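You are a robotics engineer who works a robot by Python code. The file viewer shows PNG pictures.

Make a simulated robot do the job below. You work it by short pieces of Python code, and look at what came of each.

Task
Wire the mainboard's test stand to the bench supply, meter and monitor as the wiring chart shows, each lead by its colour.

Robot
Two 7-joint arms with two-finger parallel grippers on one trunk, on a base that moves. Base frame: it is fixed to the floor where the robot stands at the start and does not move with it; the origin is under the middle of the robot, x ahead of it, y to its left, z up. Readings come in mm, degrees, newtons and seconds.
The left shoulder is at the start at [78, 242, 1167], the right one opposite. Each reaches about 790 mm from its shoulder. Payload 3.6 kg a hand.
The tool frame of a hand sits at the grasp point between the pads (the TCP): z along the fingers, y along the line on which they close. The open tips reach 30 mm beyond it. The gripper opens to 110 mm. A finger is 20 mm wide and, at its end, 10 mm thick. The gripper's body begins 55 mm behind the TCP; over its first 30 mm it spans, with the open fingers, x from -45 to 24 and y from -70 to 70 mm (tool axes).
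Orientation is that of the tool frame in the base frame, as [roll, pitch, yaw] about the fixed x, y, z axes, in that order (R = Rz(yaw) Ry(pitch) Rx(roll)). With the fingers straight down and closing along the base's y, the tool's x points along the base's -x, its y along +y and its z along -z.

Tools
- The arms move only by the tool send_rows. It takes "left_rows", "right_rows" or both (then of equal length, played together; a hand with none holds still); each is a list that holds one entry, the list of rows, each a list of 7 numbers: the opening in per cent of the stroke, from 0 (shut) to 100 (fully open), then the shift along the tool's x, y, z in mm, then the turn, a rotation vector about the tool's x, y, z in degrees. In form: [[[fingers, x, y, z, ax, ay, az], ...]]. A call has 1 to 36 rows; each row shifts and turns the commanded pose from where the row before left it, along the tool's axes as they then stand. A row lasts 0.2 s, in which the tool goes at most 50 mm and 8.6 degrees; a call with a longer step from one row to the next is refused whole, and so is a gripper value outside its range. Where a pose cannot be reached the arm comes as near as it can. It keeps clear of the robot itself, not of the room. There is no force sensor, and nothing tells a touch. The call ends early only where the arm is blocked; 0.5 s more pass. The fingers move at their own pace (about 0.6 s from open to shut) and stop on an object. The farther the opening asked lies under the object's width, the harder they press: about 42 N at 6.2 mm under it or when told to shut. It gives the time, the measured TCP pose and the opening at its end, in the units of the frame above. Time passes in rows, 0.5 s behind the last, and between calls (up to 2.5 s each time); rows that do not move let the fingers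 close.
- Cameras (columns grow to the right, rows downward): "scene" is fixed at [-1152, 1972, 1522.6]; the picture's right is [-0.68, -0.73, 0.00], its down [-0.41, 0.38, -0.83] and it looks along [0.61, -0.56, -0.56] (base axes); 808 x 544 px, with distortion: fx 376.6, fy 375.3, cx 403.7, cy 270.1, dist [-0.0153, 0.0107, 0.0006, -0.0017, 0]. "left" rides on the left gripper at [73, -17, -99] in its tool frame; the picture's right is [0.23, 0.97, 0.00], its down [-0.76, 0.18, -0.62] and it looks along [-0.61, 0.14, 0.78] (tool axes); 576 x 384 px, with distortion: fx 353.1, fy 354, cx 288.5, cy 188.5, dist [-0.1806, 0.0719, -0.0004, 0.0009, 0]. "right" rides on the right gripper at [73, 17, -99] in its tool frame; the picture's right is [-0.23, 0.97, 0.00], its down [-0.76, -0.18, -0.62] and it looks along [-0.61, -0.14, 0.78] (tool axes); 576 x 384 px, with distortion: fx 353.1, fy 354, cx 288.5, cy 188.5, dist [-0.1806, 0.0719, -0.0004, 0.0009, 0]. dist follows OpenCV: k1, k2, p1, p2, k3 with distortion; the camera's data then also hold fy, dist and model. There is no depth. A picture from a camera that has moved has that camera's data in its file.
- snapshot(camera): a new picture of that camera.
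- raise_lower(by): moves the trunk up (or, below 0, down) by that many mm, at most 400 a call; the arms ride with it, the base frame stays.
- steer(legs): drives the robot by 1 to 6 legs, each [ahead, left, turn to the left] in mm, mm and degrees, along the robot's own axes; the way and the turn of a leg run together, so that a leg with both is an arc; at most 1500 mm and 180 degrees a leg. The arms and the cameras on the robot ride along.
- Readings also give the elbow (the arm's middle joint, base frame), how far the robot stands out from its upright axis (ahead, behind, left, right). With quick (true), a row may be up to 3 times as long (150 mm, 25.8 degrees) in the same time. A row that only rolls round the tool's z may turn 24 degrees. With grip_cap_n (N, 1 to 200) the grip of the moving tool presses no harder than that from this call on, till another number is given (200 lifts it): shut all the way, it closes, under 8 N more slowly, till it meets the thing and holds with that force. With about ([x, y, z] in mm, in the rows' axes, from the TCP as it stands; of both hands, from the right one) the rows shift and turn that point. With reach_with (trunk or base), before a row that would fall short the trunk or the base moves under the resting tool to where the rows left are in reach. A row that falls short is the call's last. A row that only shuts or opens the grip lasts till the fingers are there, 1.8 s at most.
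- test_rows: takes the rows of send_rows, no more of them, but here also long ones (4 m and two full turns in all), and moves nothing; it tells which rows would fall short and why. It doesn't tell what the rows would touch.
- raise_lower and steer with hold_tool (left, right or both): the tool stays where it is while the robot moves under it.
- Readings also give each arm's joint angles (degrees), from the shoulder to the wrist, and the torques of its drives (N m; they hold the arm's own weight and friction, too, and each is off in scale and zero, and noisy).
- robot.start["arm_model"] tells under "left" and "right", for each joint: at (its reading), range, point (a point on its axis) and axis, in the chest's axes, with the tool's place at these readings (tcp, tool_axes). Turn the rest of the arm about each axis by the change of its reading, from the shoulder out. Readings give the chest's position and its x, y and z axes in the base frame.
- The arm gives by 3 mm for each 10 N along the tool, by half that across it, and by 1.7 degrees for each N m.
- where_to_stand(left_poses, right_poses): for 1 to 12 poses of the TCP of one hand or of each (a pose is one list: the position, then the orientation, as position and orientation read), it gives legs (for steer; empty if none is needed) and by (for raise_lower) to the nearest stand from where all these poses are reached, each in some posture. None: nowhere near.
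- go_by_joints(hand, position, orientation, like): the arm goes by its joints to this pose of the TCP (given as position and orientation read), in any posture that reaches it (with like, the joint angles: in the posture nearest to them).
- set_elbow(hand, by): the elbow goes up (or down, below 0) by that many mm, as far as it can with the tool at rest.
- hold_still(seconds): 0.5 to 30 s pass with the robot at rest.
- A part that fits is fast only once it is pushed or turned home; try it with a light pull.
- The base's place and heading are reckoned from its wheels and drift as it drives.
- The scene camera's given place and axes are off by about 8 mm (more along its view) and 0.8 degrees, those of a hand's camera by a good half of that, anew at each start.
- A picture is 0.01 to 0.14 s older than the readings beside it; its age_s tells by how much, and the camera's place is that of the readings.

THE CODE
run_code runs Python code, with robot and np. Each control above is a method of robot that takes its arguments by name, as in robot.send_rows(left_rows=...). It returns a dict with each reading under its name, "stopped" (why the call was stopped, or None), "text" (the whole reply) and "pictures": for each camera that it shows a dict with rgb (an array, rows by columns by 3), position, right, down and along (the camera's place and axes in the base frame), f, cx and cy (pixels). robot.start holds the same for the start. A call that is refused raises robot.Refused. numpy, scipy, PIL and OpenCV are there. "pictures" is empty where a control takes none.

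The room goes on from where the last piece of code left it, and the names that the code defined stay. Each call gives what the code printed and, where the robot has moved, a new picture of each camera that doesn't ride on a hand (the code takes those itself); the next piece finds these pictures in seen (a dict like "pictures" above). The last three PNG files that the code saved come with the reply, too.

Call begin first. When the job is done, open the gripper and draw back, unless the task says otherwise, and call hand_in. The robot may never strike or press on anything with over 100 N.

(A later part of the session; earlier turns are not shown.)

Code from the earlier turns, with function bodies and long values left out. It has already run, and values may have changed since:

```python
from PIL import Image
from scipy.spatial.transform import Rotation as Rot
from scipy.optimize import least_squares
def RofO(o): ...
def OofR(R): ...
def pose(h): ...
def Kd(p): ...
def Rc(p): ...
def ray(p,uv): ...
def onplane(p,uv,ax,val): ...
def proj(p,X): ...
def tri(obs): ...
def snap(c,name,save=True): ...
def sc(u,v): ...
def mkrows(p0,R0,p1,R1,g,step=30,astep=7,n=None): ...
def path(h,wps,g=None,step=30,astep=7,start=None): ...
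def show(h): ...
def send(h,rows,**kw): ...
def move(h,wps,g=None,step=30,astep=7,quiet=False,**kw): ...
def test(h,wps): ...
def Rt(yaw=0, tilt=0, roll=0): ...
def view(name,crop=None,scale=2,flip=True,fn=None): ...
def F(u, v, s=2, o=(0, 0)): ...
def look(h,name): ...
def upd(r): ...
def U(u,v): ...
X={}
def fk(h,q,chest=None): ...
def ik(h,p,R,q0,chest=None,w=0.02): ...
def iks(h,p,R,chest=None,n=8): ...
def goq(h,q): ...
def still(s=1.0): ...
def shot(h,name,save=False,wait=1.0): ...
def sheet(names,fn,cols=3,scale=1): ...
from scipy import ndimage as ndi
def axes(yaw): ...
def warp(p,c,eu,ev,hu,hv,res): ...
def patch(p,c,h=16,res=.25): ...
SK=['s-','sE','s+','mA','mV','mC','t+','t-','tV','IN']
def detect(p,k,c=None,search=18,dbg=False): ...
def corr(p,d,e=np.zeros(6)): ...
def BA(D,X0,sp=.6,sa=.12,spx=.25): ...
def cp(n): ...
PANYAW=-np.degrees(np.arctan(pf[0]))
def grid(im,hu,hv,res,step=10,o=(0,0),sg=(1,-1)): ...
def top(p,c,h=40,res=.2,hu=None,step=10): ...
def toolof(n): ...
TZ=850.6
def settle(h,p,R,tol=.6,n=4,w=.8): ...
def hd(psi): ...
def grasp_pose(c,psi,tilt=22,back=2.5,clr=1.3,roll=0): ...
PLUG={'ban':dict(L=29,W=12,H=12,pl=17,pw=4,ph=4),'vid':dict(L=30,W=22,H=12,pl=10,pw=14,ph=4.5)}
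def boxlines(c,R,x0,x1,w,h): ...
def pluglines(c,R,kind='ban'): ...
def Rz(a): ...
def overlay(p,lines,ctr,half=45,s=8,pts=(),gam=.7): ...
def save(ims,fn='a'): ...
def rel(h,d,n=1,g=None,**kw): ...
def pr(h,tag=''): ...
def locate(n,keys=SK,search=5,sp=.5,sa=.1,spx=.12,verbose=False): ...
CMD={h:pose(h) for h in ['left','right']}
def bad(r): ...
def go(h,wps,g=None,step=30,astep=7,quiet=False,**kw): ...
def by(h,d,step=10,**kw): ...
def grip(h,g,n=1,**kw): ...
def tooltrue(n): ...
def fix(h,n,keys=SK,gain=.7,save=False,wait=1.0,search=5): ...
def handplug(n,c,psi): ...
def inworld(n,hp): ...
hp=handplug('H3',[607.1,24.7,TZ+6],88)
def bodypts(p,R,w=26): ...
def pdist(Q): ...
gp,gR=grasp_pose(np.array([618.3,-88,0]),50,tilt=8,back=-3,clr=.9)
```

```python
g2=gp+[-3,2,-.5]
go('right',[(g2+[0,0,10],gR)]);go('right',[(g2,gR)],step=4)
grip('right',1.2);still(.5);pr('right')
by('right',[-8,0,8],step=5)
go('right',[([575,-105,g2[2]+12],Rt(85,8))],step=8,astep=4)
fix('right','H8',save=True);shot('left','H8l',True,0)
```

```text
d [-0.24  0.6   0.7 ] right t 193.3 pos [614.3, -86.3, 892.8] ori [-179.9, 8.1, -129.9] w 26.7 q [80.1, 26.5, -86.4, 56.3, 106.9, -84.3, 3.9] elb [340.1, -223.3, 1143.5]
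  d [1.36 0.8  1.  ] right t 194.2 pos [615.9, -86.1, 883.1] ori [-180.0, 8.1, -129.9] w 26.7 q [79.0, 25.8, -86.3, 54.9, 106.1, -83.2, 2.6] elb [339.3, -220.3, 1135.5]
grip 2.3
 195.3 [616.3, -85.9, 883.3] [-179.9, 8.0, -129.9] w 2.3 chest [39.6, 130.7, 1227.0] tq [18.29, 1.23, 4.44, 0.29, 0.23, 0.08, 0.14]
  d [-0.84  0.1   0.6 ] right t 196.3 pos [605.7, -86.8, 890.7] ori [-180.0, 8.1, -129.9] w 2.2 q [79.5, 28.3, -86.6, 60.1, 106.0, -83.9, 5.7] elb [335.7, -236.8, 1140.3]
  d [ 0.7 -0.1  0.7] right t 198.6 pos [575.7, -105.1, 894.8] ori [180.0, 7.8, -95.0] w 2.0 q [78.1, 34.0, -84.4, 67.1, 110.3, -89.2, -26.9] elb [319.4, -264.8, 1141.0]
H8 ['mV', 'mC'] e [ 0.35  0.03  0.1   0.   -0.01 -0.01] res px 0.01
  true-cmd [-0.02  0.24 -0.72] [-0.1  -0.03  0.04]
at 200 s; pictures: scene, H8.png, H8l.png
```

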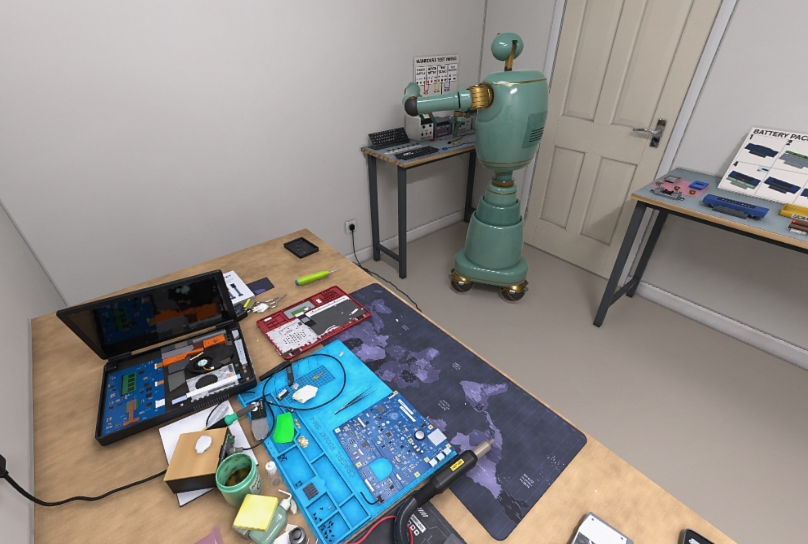

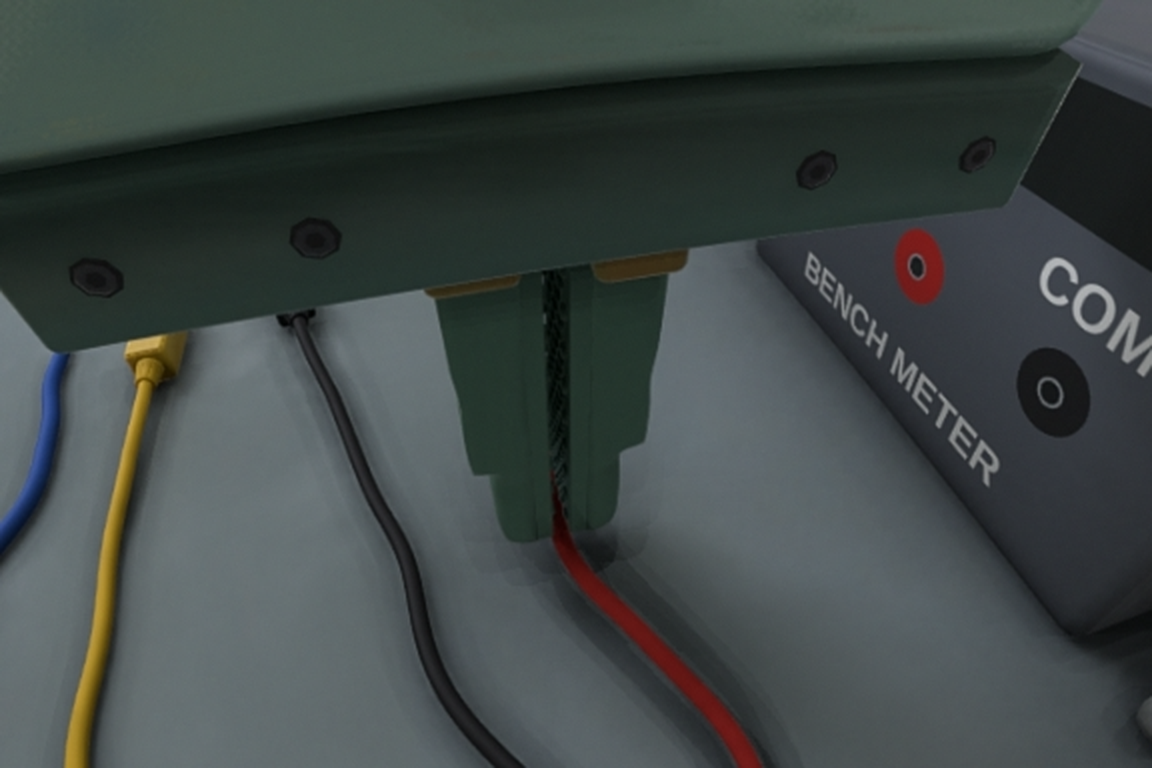

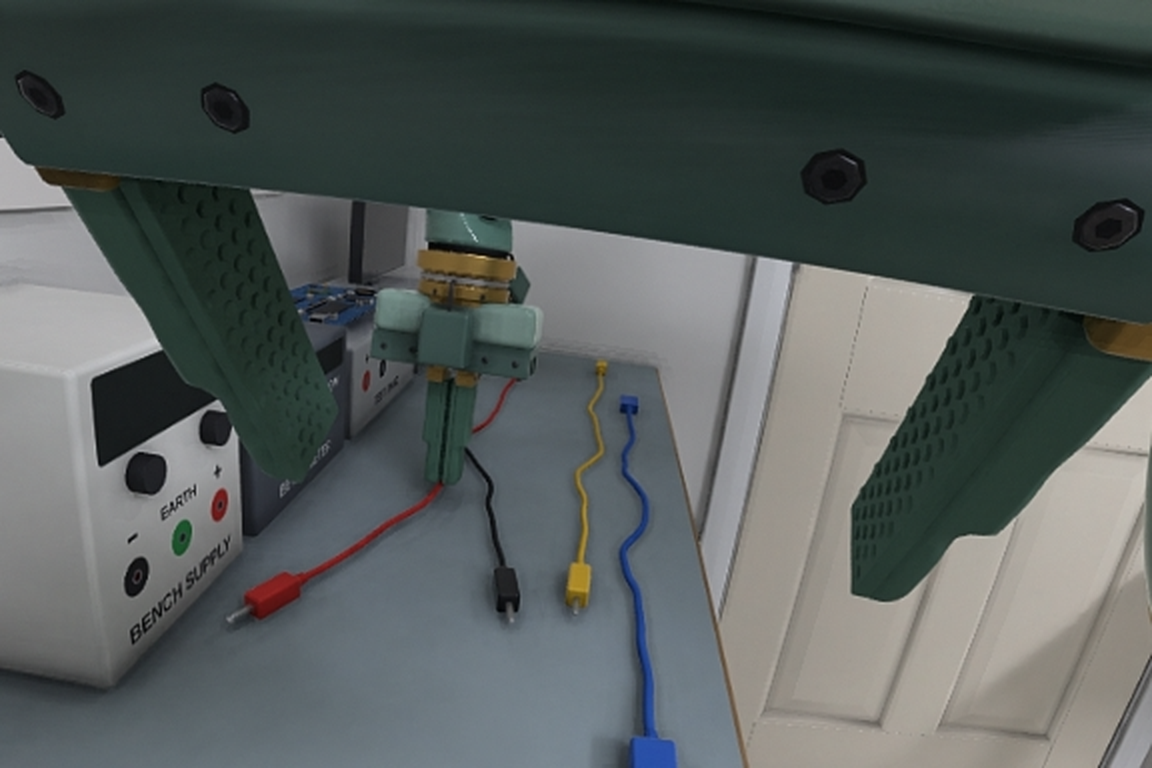

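```python
print(onplane(cp('H8l'),F(272,594),2,857),onplane(cp('H8l'),F(228,620),2,857))
go('right',[([560,-112,g2[2]+22],Rt(90,8)),([515,-135,g2[2]+22],Rt(95,8))],step=8,astep=4)
still();shot('left','H9l',True,0)
Image.fromarray(top(cp('H9l'),np.array([570,-40,856.]),h=130,hu=170,res=.3,step=20)).save('a.png')
```

```text
[641.36  55.36 857.  ] [653.62  82.65 857.  ]
  d [ 1.  -0.7 -0.5] right t 202.1 pos [516.0, -135.7, 903.6] ori [179.9, 8.0, -84.8] w 1.8 q [76.5, 46.7, -83.9, 85.6, 110.8, -90.9, -30.6] elb [281.2, -317.4, 1149.9]
at 203 s; pictures: scene, H9l.png, a.png
```

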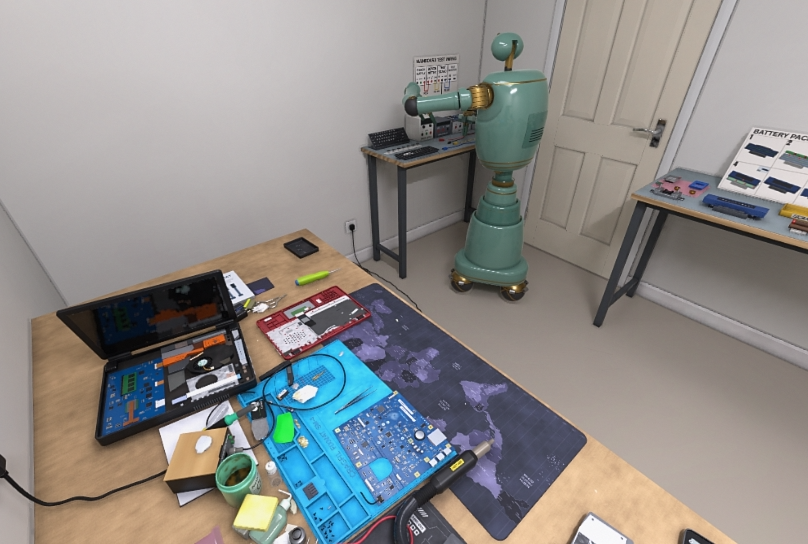

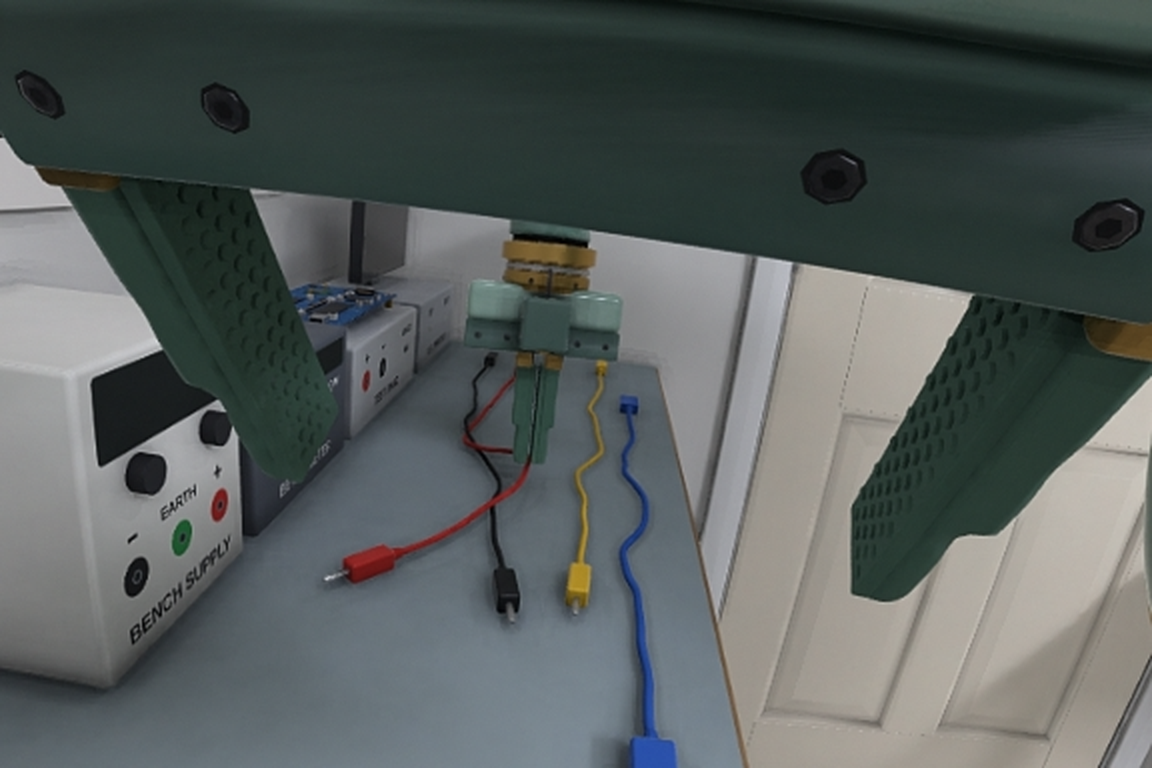

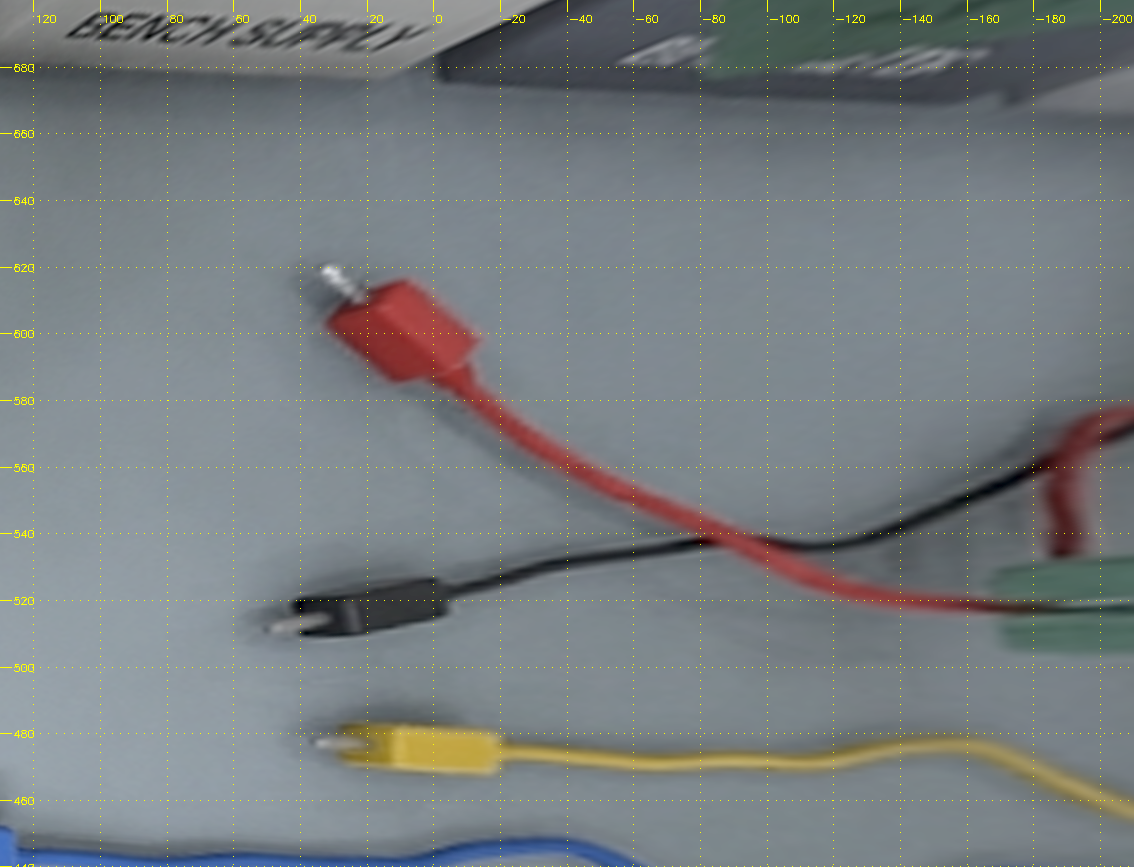

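```python
go('right',[([550,-152,g2[2]+22],Rt(88,8)),([585,-158,g2[2]+12],Rt(80,8)),([585,-158,g2[2]+1.5],Rt(80,8))],step=8,astep=4)
grip('right',20);by('right',[0,0,40],step=10)
go('right',[([575,-35,950],Rt(60,22))],g=35);fix('right','I0',save=True);shot('left','I0l',True,0)
save([top(cp(n),np.array([600,10,856.6]),h=50,res=.15) for n in ['I0','I0l']])
```

```text
d [0.4 0.2 1.8] right t 205.9 pos [585.4, -157.8, 885.4] ori [179.8, 7.9, -99.9] w 1.8 q [76.4, 36.1, -81.7, 60.2, 110.6, -88.8, -31.4] elb [312.9, -271.5, 1137.5]
grip 21.8
  d [0.9 0.7 1.1] right t 207.6 pos [585.9, -157.3, 924.7] ori [179.9, 7.7, -100.0] w 21.8 q [81.5, 38.7, -83.8, 65.0, 114.8, -92.6, -27.2] elb [309.1, -281.6, 1159.7]
  d [ 0.5 -0.1  0.4] right t 209.0 pos [575.5, -35.1, 950.4] ori [-179.9, 21.9, -120.2] w 38.7 q [80.3, 37.5, -82.3, 83.0, 105.1, -76.7, 5.1] elb [316.1, -278.5, 1153.0]
I0 ['s-', 'sE', 'mA', 'mV'] e [-0.75 -0.31  0.35  0.08  0.    0.01] res px 0.05
  true-cmd [-0.25 -0.25 -0.57] [-0.   -0.02  0.02]
at 210 s; pictures: scene, I0.png, I0l.png, a.png
```

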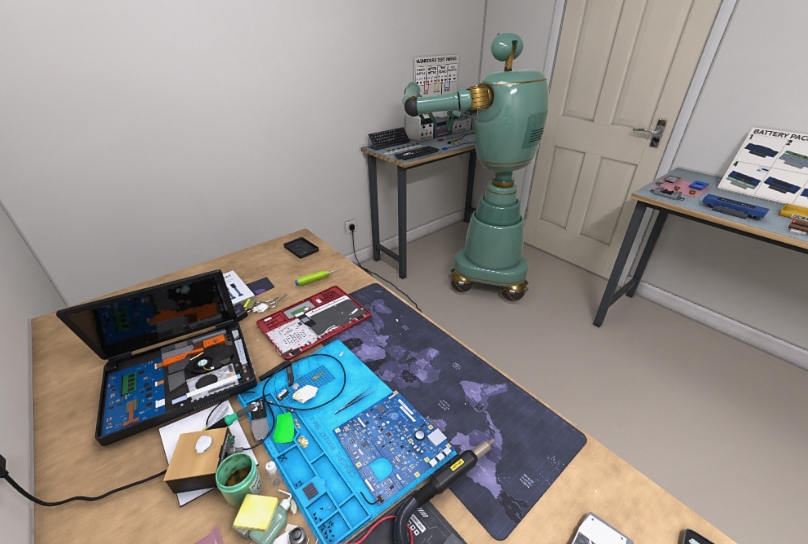

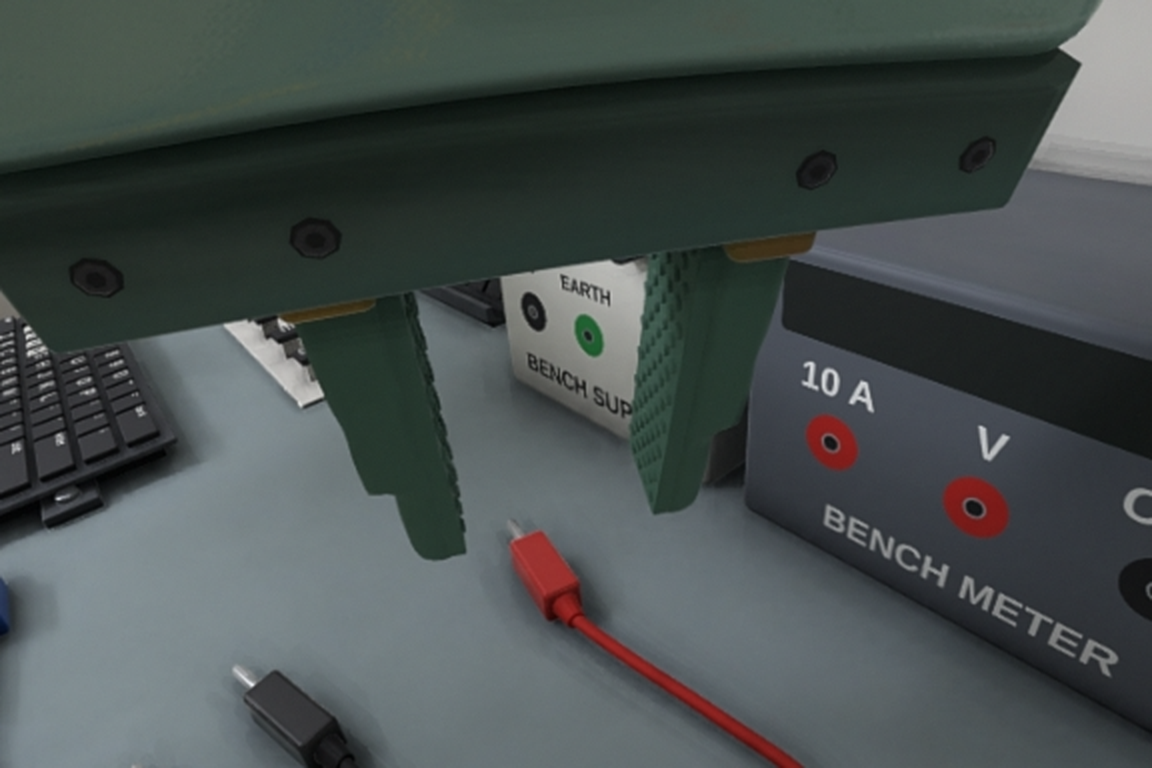

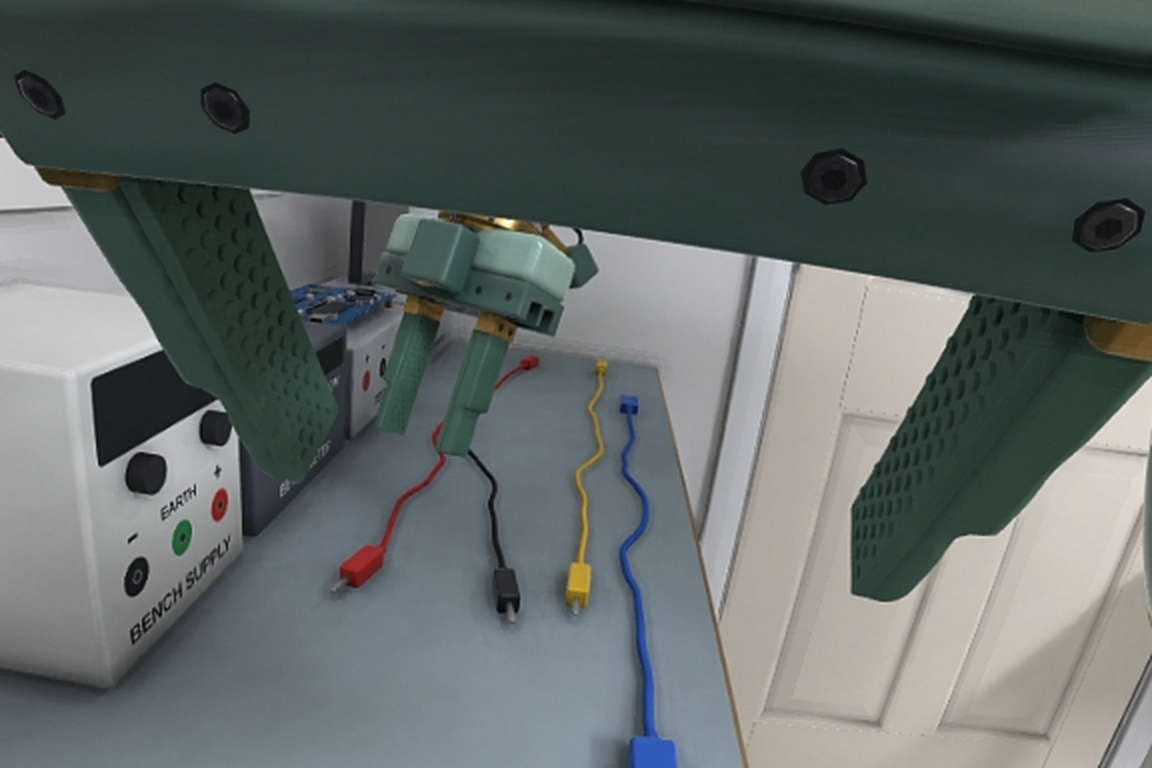

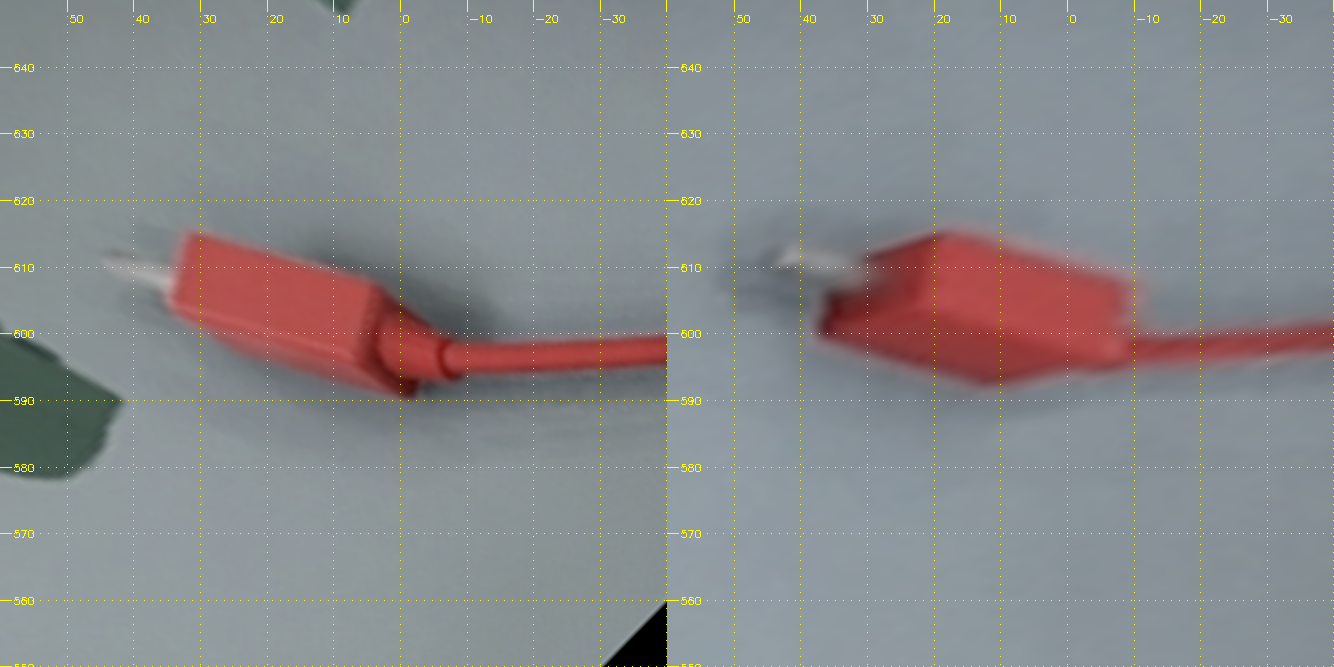

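```python
from scipy.spatial import ConvexHull
def cmap(p,col):
    f=p['rgb'].astype(float)+4;r,g,b=f[...,0],f[...,1],f[...,2];s=r+g+b
    if col=='red': return np.clip((r-g)/60,0,1)
    if col=='yellow': return np.clip((r-b)/60,0,1)
    if col=='blue': return np.clip((b-r-15)/50,0,1)
    return np.clip((110-s/3)/60,0,1)
def bodyV(kind,rr=1.0):
    g=PLUG[kind];V=[]
    for sx in(-1,1):
        for sy in(-1,1):
            for sz in(-1,1):
                c=np.array([sx*(g['L']/2-rr),sy*(g['W']/2-rr),sz*(g['H']/2-rr)]);s=np.array([sx,sy,sz])
                for d in([1,0,0],[0,1,0],[0,0,1],[.707,.707,0],[.707,0,.707],[0,.707,.707]): V.append(c+rr*s*d)
    return np.array(V)
def fitplug(names,col,c,psi,kind='ban',free='xyp',R0=None,its=(5,3,2,1.5),ver=True):
    V=bodyV(kind);c=np.array(c,float);R0=Rz(psi) if R0 is None else R0
    z=np.zeros(6);idx=['xyzrqp'.index(a) for a in free]
    def T(z): return c+z[:3],R0@Rot.from_rotvec(np.radians(z[3:])).as_matrix()
    for w in its:
        S=[]
        for n in names:
            p=cp(n);M=ndi.gaussian_filter(cmap(p,col),.5);cc,R=T(z);uv=proj(p,V@R.T+cc);H=ConvexHull(uv).vertices
            for i,j in zip(H,np.roll(H,-1)):
                d=uv[j]-uv[i];L=np.linalg.norm(d)
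                if L<4: continue
                nr=np.array([d[1],-d[0]])/L
                for s in np.linspace(.1,.9,max(2,int(L/1.5))):
                    q=uv[i]+s*d;ts=np.arange(-w-1.5,w+1.51,.25);v=ndi.map_coordinates(M,[q[1]+ts*nr[1],q[0]+ts*nr[0]],order=1)
                    g=-np.gradient(v);k=g.argmax()
                    if v[:k+1].max()-v[k:].min()<.3 or v[-1]>v[:k+1].max()-.25: continue
                    ww=np.clip(g-.5*g[k],0,None)*(np.abs(ts-ts[k])<1.5);t=(ww*ts).sum()/ww.sum()
                    S.append((n,V[i]+s*(V[j]-V[i]),nr,q@nr+t))
        def f(y):
            zz=z.copy();zz[idx]=y[:-1];cc,R=T(zz);r=[]
            for n in names:
                s=[a for a in S if a[0]==n]
                if s: r.append((proj(cp(n),np.array([a[1] for a in s])@R.T+cc)*np.array([a[2] for a in s])).sum(1)+y[-1]-np.array([a[3] for a in s]))
            return np.r_[np.concatenate(r),y[-1]*.5,y[:-1]*.02]
        s=least_squares(f,np.r_[z[idx],0],loss='cauchy',f_scale=w/4);z[idx]=s.x[:-1]
    cc,R=T(z);psi=np.degrees(np.arctan2(R[1,0],R[0,0]))
    if ver: print('plug',cc,'psi %.1f'%psi,'pitch up %.1f'%np.degrees(np.arcsin(R[2,0])),'roll %.1f'%np.degrees(np.arcsin(R[2,1])),'n',len(S),'med',np.median(np.abs(s.fun)).round(2),'grow',s.x[-1].round(2))
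    return cc,psi,R
c,psi,R=fitplug(['I0'],'red',[602.5,13.5,TZ+6],75)
fitplug(['I0','I0l'],'red',c,psi,free='xyzp')
fitplug(['C0','C1','C2','C4','D0','C11'],'black',[607.3,24.5,TZ+6],88,free='xyzp')
fitplug(['C0','C1','C2','C4','E3','E4','E1'],'red',[651,80,TZ+6],85,free='xyzp')
save([overlay(cp(n),pluglines(c,R),c) for n in ['I0','I0l']])
```

```text
plug [602.38  14.45 856.6 ] psi 73.8 pitch up 0.0 roll 0.0 n 67 med 0.06 grow 0.53
plug [602.06  13.97 857.23] psi 73.8 pitch up 0.0 roll 0.0 n 102 med 0.14 grow 0.47
plug [606.6   23.77 856.37] psi 87.6 pitch up 0.0 roll 0.0 n 306 med 0.14 grow 0.42
plug [649.16  80.02 856.81] psi 80.2 pitch up 0.0 roll 0.0 n 440 med 0.13 grow 0.53
at 210 s; pictures: a.png
```

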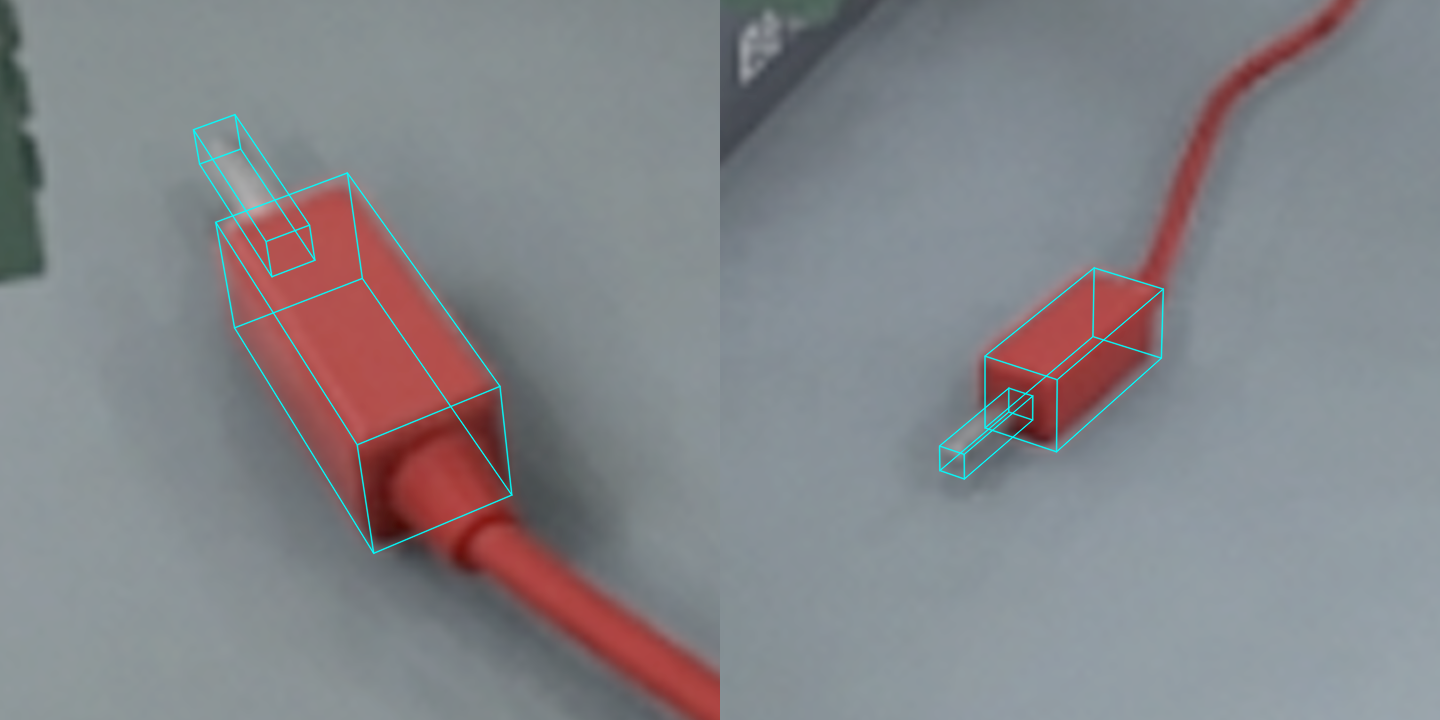

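```python
def approach(h,col,c,psi,kind='ban',tilt=22,op=26,tag='J',back=2.5,hi=45,keys=SK):
    gp,gR=grasp_pose(c,psi,tilt,back)
    print('panel clearance',pdist(bodypts(gp,gR,op*1.1)).min().round(1))
    go(h,[(gp+[0,0,hi],gR),(gp+[0,0,20],gR)],g=op,step=15);fix(h,tag+'0',keys)
    c,psi,R=fitplug([tag+'0'],col,[c[0],c[1],TZ+PLUG[kind]['H']/2],psi,kind)
    gp,gR=grasp_pose(c,psi,tilt,back)
    go(h,[(gp+[0,0,16],gR)],quiet=True);go(h,[(gp+[0,0,3],gR)],step=5,quiet=True);fix(h,tag+'1',keys)
    c,psi,R=fitplug([tag+'1'],col,c,psi,kind)
    gp,gR=grasp_pose(c,psi,tilt,back)
    go(h,[(gp,gR)],step=2);fix(h,tag+'2',keys,gain=.4,save=True)
    c,psi,R=fitplug([tag+'2'],col,c,psi,kind)
    hp=handplug(tag+'2',c,psi);print('in hand',hp[0])
    return c,psi,hp
c,psi,hp=approach('right','red',c,psi)
```

```text
panel clearance 24.6
  d [1.66 0.24 0.84] right t 211.5 pos [600.2, 1.5, 904.3] ori [179.9, 22.1, -106.3] w 28.9 q [76.7, 25.5, -81.0, 63.7, 109.4, -76.3, -18.5] elb [337.6, -215.1, 1127.9]
J0 ['mA'] e [-0.35 -0.57 -1.14 -0.03  0.04 -0.01] res px 0.01
  true-cmd [1.72 0.07 0.87] [ 0.04 -0.18 -0.12]
plug [602.31  14.04 856.6 ] psi 74.4 pitch up 0.0 roll 0.0 n 88 med 0.08 grow 0.5
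J1 ['mA'] e [ 0.06 -0.29 -0.17 -0.01  0.   -0.01] res px 0.0
  true-cmd [-0.31  1.54  0.56] [ 0.05 -0.07 -0.05]
plug [602.8  14.3 856.6] psi 74.3 pitch up 0.0 roll 0.0 n 91 med 0.17 grow 0.38
  d [-0.79  0.32  2.44] right t 215.8 pos [598.3, 1.4, 885.9] ori [-179.8, 22.1, -105.5] w 28.9 q [74.7, 24.4, -80.7, 61.4, 108.3, -74.8, -21.4] elb [336.0, -216.3, 1118.1]
J2 ['mA'] e [ 0.67 -0.19  1.42  0.01 -0.05 -0.02] res px 0.01
  true-cmd [-0.62  0.21  1.34] [ 0.11 -0.17  0.11]
plug [601.87  14.21 856.6 ] psi 74.3 pitch up 0.0 roll 0.0 n 89 med 0.17 grow 0.53
in hand [-1.74  0.26 31.15]
at 217 s; pictures: scene, J2.png
```

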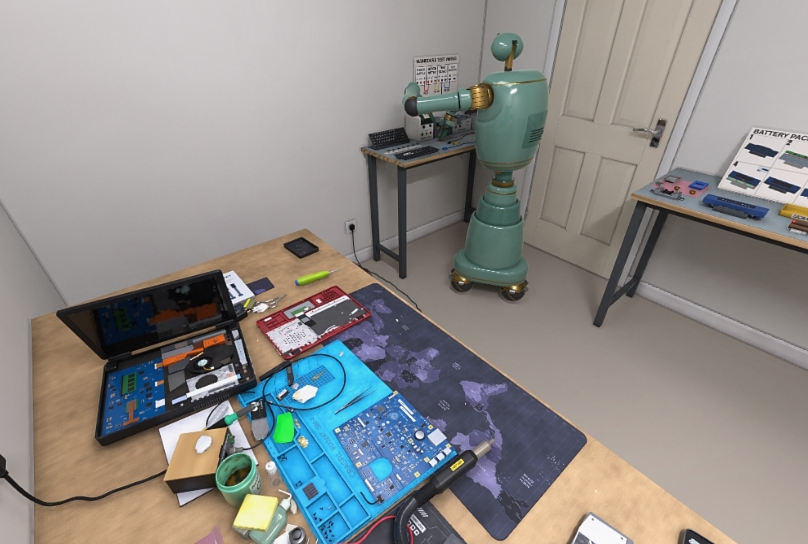

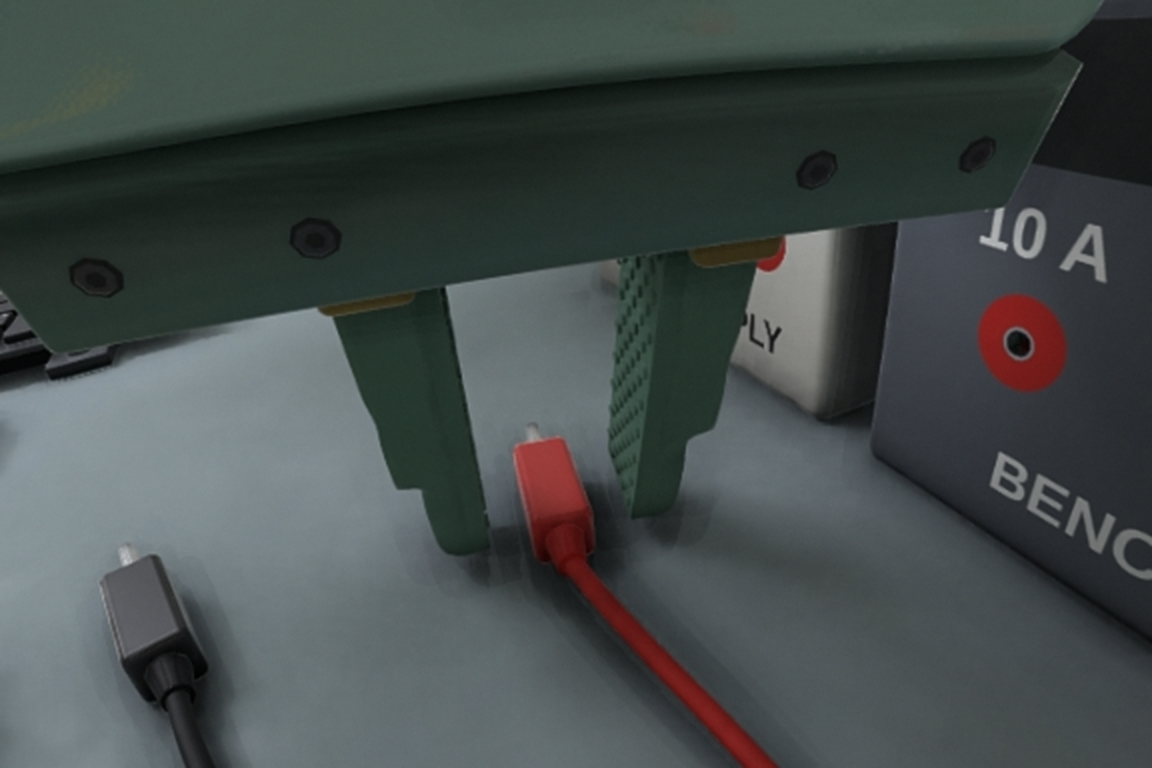

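```python
def take(h,col,c,psi,kind='ban',tag='J',keys=SK):
    fix(h,tag+'3',keys,gain=.3);c,psi,R=fitplug([tag+'3'],col,c,psi,kind)
    hp=handplug(tag+'3',c,psi);print('in hand',hp[0])
    grip(h,0);still(.5);pr(h)
    hp=(hp[0]*[1,0,1],Rt(0,TILT(h)).T)
    by(h,[0,0,30],step=8);fix(h,tag+'4',keys)
    cc,R=inworld(tag+'4',hp)
    return hp
def TILT(h): return np.degrees(np.arccos(-CMD[h][1][2,2]))
def ins_pose(k,hp,gap,kind='ban',dl=0,dz=0):
    # pose with the pin tip 'gap' mm before the panel
    g=PLUG[kind];n,l,u=axes(PANYAW);R=Rz(PANYAW)@hp[1].T
    cc=X[k]-n*(gap+g['pl']+g['L']/2)+l*dl+u*dz
    return cc-R@hp[0],R
by('right',[0,0,-1.5],step=2)
hp=take('right','red',c,psi)
ip,iR=ins_pose('s+',hp,25)
go('right',[(ip+[-10,-10,5],iR),(ip,iR)],step=12,astep=5)
fix('right','J5',save=True)
test('left',[([590,215,975],Rt(-92,35))])
save([overlay(cp(n),pluglines(*inworld(n,hp)),inworld(n,hp)[0]) for n in ['J4','J5']])
```

```text
d [0.36 0.67 1.22] right t 217.3 pos [599.3, 1.8, 883.5] ori [-179.8, 22.1, -105.5] w 28.9 q [74.6, 24.2, -80.7, 61.0, 108.2, -74.7, -21.8] elb [336.6, -214.1, 1117.5]
J3 ['mA'] e [ 0.19 -0.27  0.11 -0.   -0.01 -0.01] res px 0.0
  true-cmd [1.08 0.65 0.43] [ 0.03 -0.07  0.14]
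plug [602.61  14.01 856.6 ] psi 74.6 pitch up 0.0 roll 0.0 n 90 med 0.16 grow 0.4
in hand [-1.76  0.81 28.88]
grip 11.8
 219.5 [598.9, 1.6, 883.6] [-179.9, 22.1, -105.5] w 11.8 chest [40.3, 131.2, 1225.5] tq [18.55, 1.47, 5.07, 0.83, 0.16, 0.2, 0.12]
  d [-0.04  0.66  1.24] right t 220.7 pos [599.1, 1.9, 913.6] ori [-179.8, 22.1, -105.5] w 11.8 q [77.2, 25.7, -80.2, 64.4, 109.9, -78.0, -18.1] elb [334.9, -220.8, 1133.8]
J4 ['s+', 'mA'] e [-0.16  0.15  1.01  0.03 -0.02  0.03] res px 0.02
  true-cmd [ 0.61 -0.06  0.38] [ 0.05 -0.03  0.07]
  d [ 0.59 -1.05  1.73] right t 225.6 pos [609.9, 36.4, 922.7] ori [-179.9, 21.8, 177.1] w 11.8 q [83.4, 17.7, -92.9, 72.7, 83.6, -82.1, 87.8] elb [358.3, -178.6, 1154.4]
J5 ['s-', 'sE', 'mA', 'mV', 'mC'] e [ 0.44 -0.94  0.06 -0.08 -0.01  0.03] res px 0.03
  true-cmd [-0.58 -1.1   0.1 ] [ 0.06  0.15 -0.1 ]
every row is in reach
at 227 s; pictures: scene, J5.png, a.png
```

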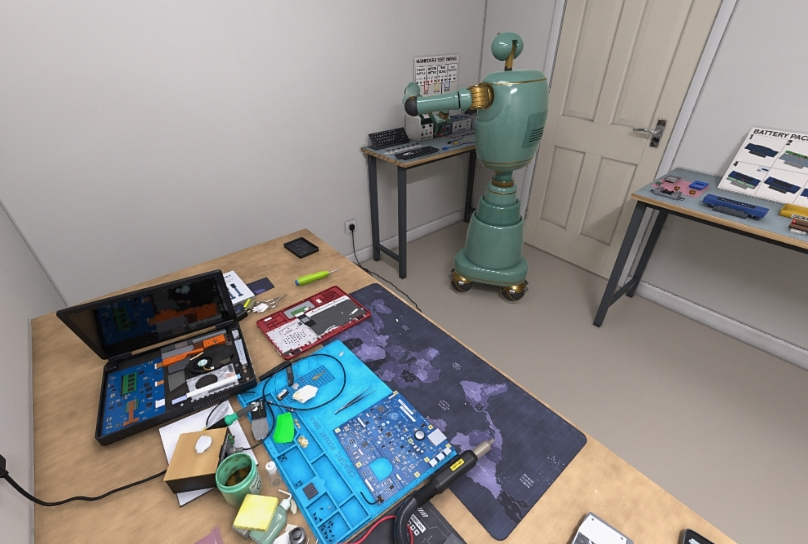

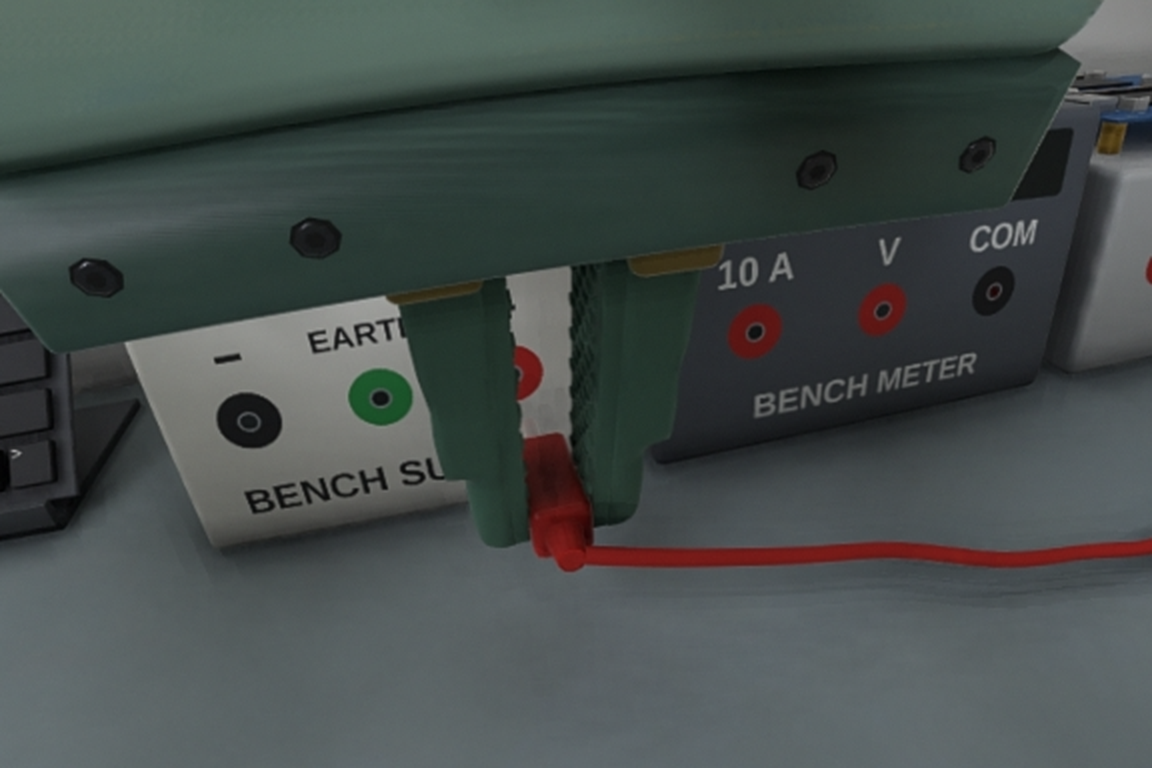

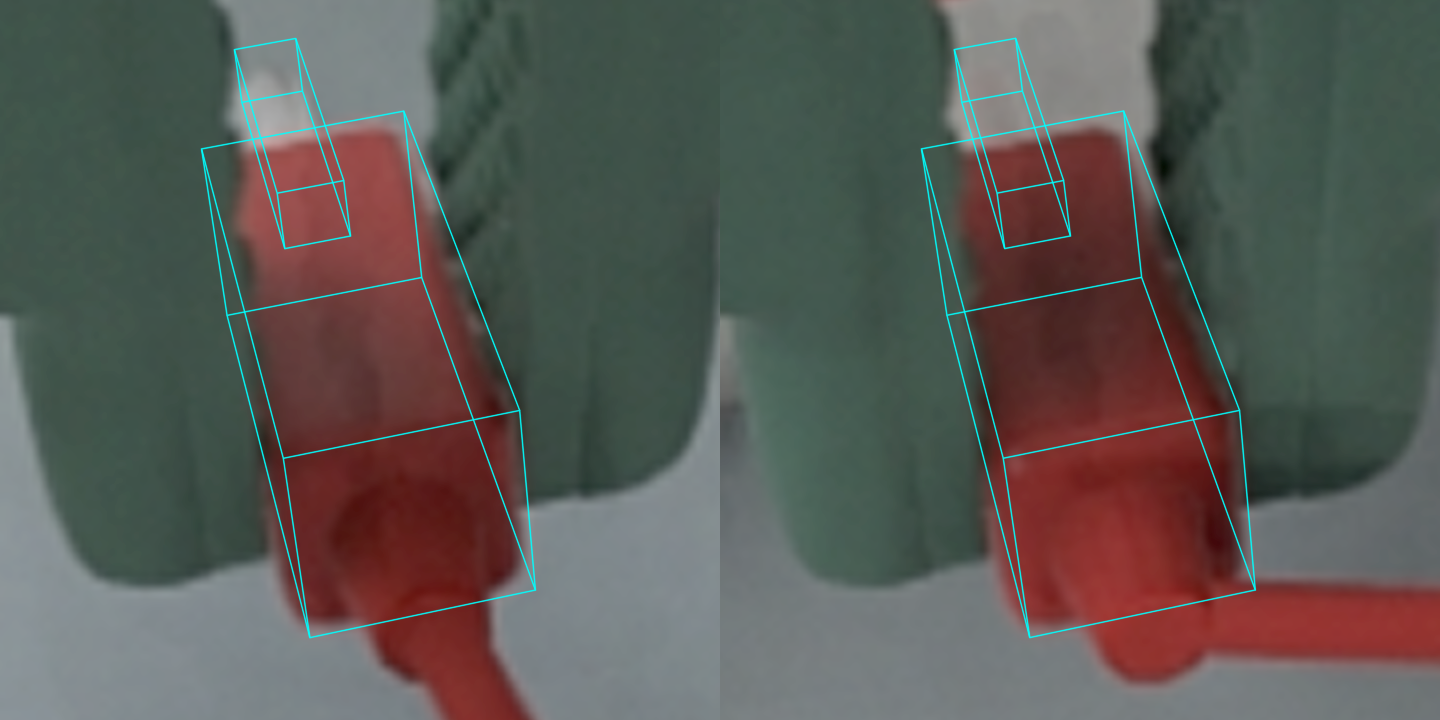

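```python
hp=(hp[0]+[0,.45,0],hp[1])
CMD['left']=pose('left')
go('left',[([560,220,1000],Rt(-92,38)),([590,160,950],Rt(-90,38))],step=20)
ip,iR=ins_pose('s+',hp,12);go('right',[(ip,iR)],step=5)
fix('right','J6');fix('left','J6l',save=True,wait=0)
cc,R=inworld('J6',hp);print(cc)
fitplug(['J6l'],'red',cc,0,free='xzq',R0=R,its=(2,1.5))
save([overlay(cp(n),pluglines(cc,R),cc+[15,0,0],pts=[X['s+']],half=50) for n in ['J6','J6l']])
```

```text
d [-2.2  0.7 -0.6] left t 229.6 pos [587.8, 160.7, 949.4] ori [-179.5, 37.6, 90.2] w 109.9 q [75.4, 17.4, -73.5, 59.1, 121.1, -77.4, -36.4] elb [346.8, 436.8, 1122.6]
  d [ 0.42 -0.01  0.23] right t 230.6 pos [622.7, 36.4, 921.2] ori [180.0, 21.9, 177.2] w 11.8 q [83.1, 15.8, -92.1, 67.9, 83.8, -80.8, 84.2] elb [356.7, -168.0, 1152.5]
J6 ['s-', 'sE', 'mA', 'mV', 'mC'] e [ 0.73 -1.   -0.57  0.01  0.01  0.02] res px 0.04
  true-cmd [-0.21  0.25 -1.08] [ 0.08  0.12 -0.08]
J6l ['s+', 'mA'] e [-0.16  0.11  0.19 -0.07  0.   -0.01] res px 0.06
  true-cmd [-3.17  0.41 -1.2 ] [0.3  0.36 0.  ]
[634.49  36.55 893.75]
plug [634.83  36.55 893.3 ] psi -2.7 pitch up -0.7 roll 0.1 n 28 med 0.08 grow 0.42
at 232 s; pictures: scene, J6l.png, a.png
```

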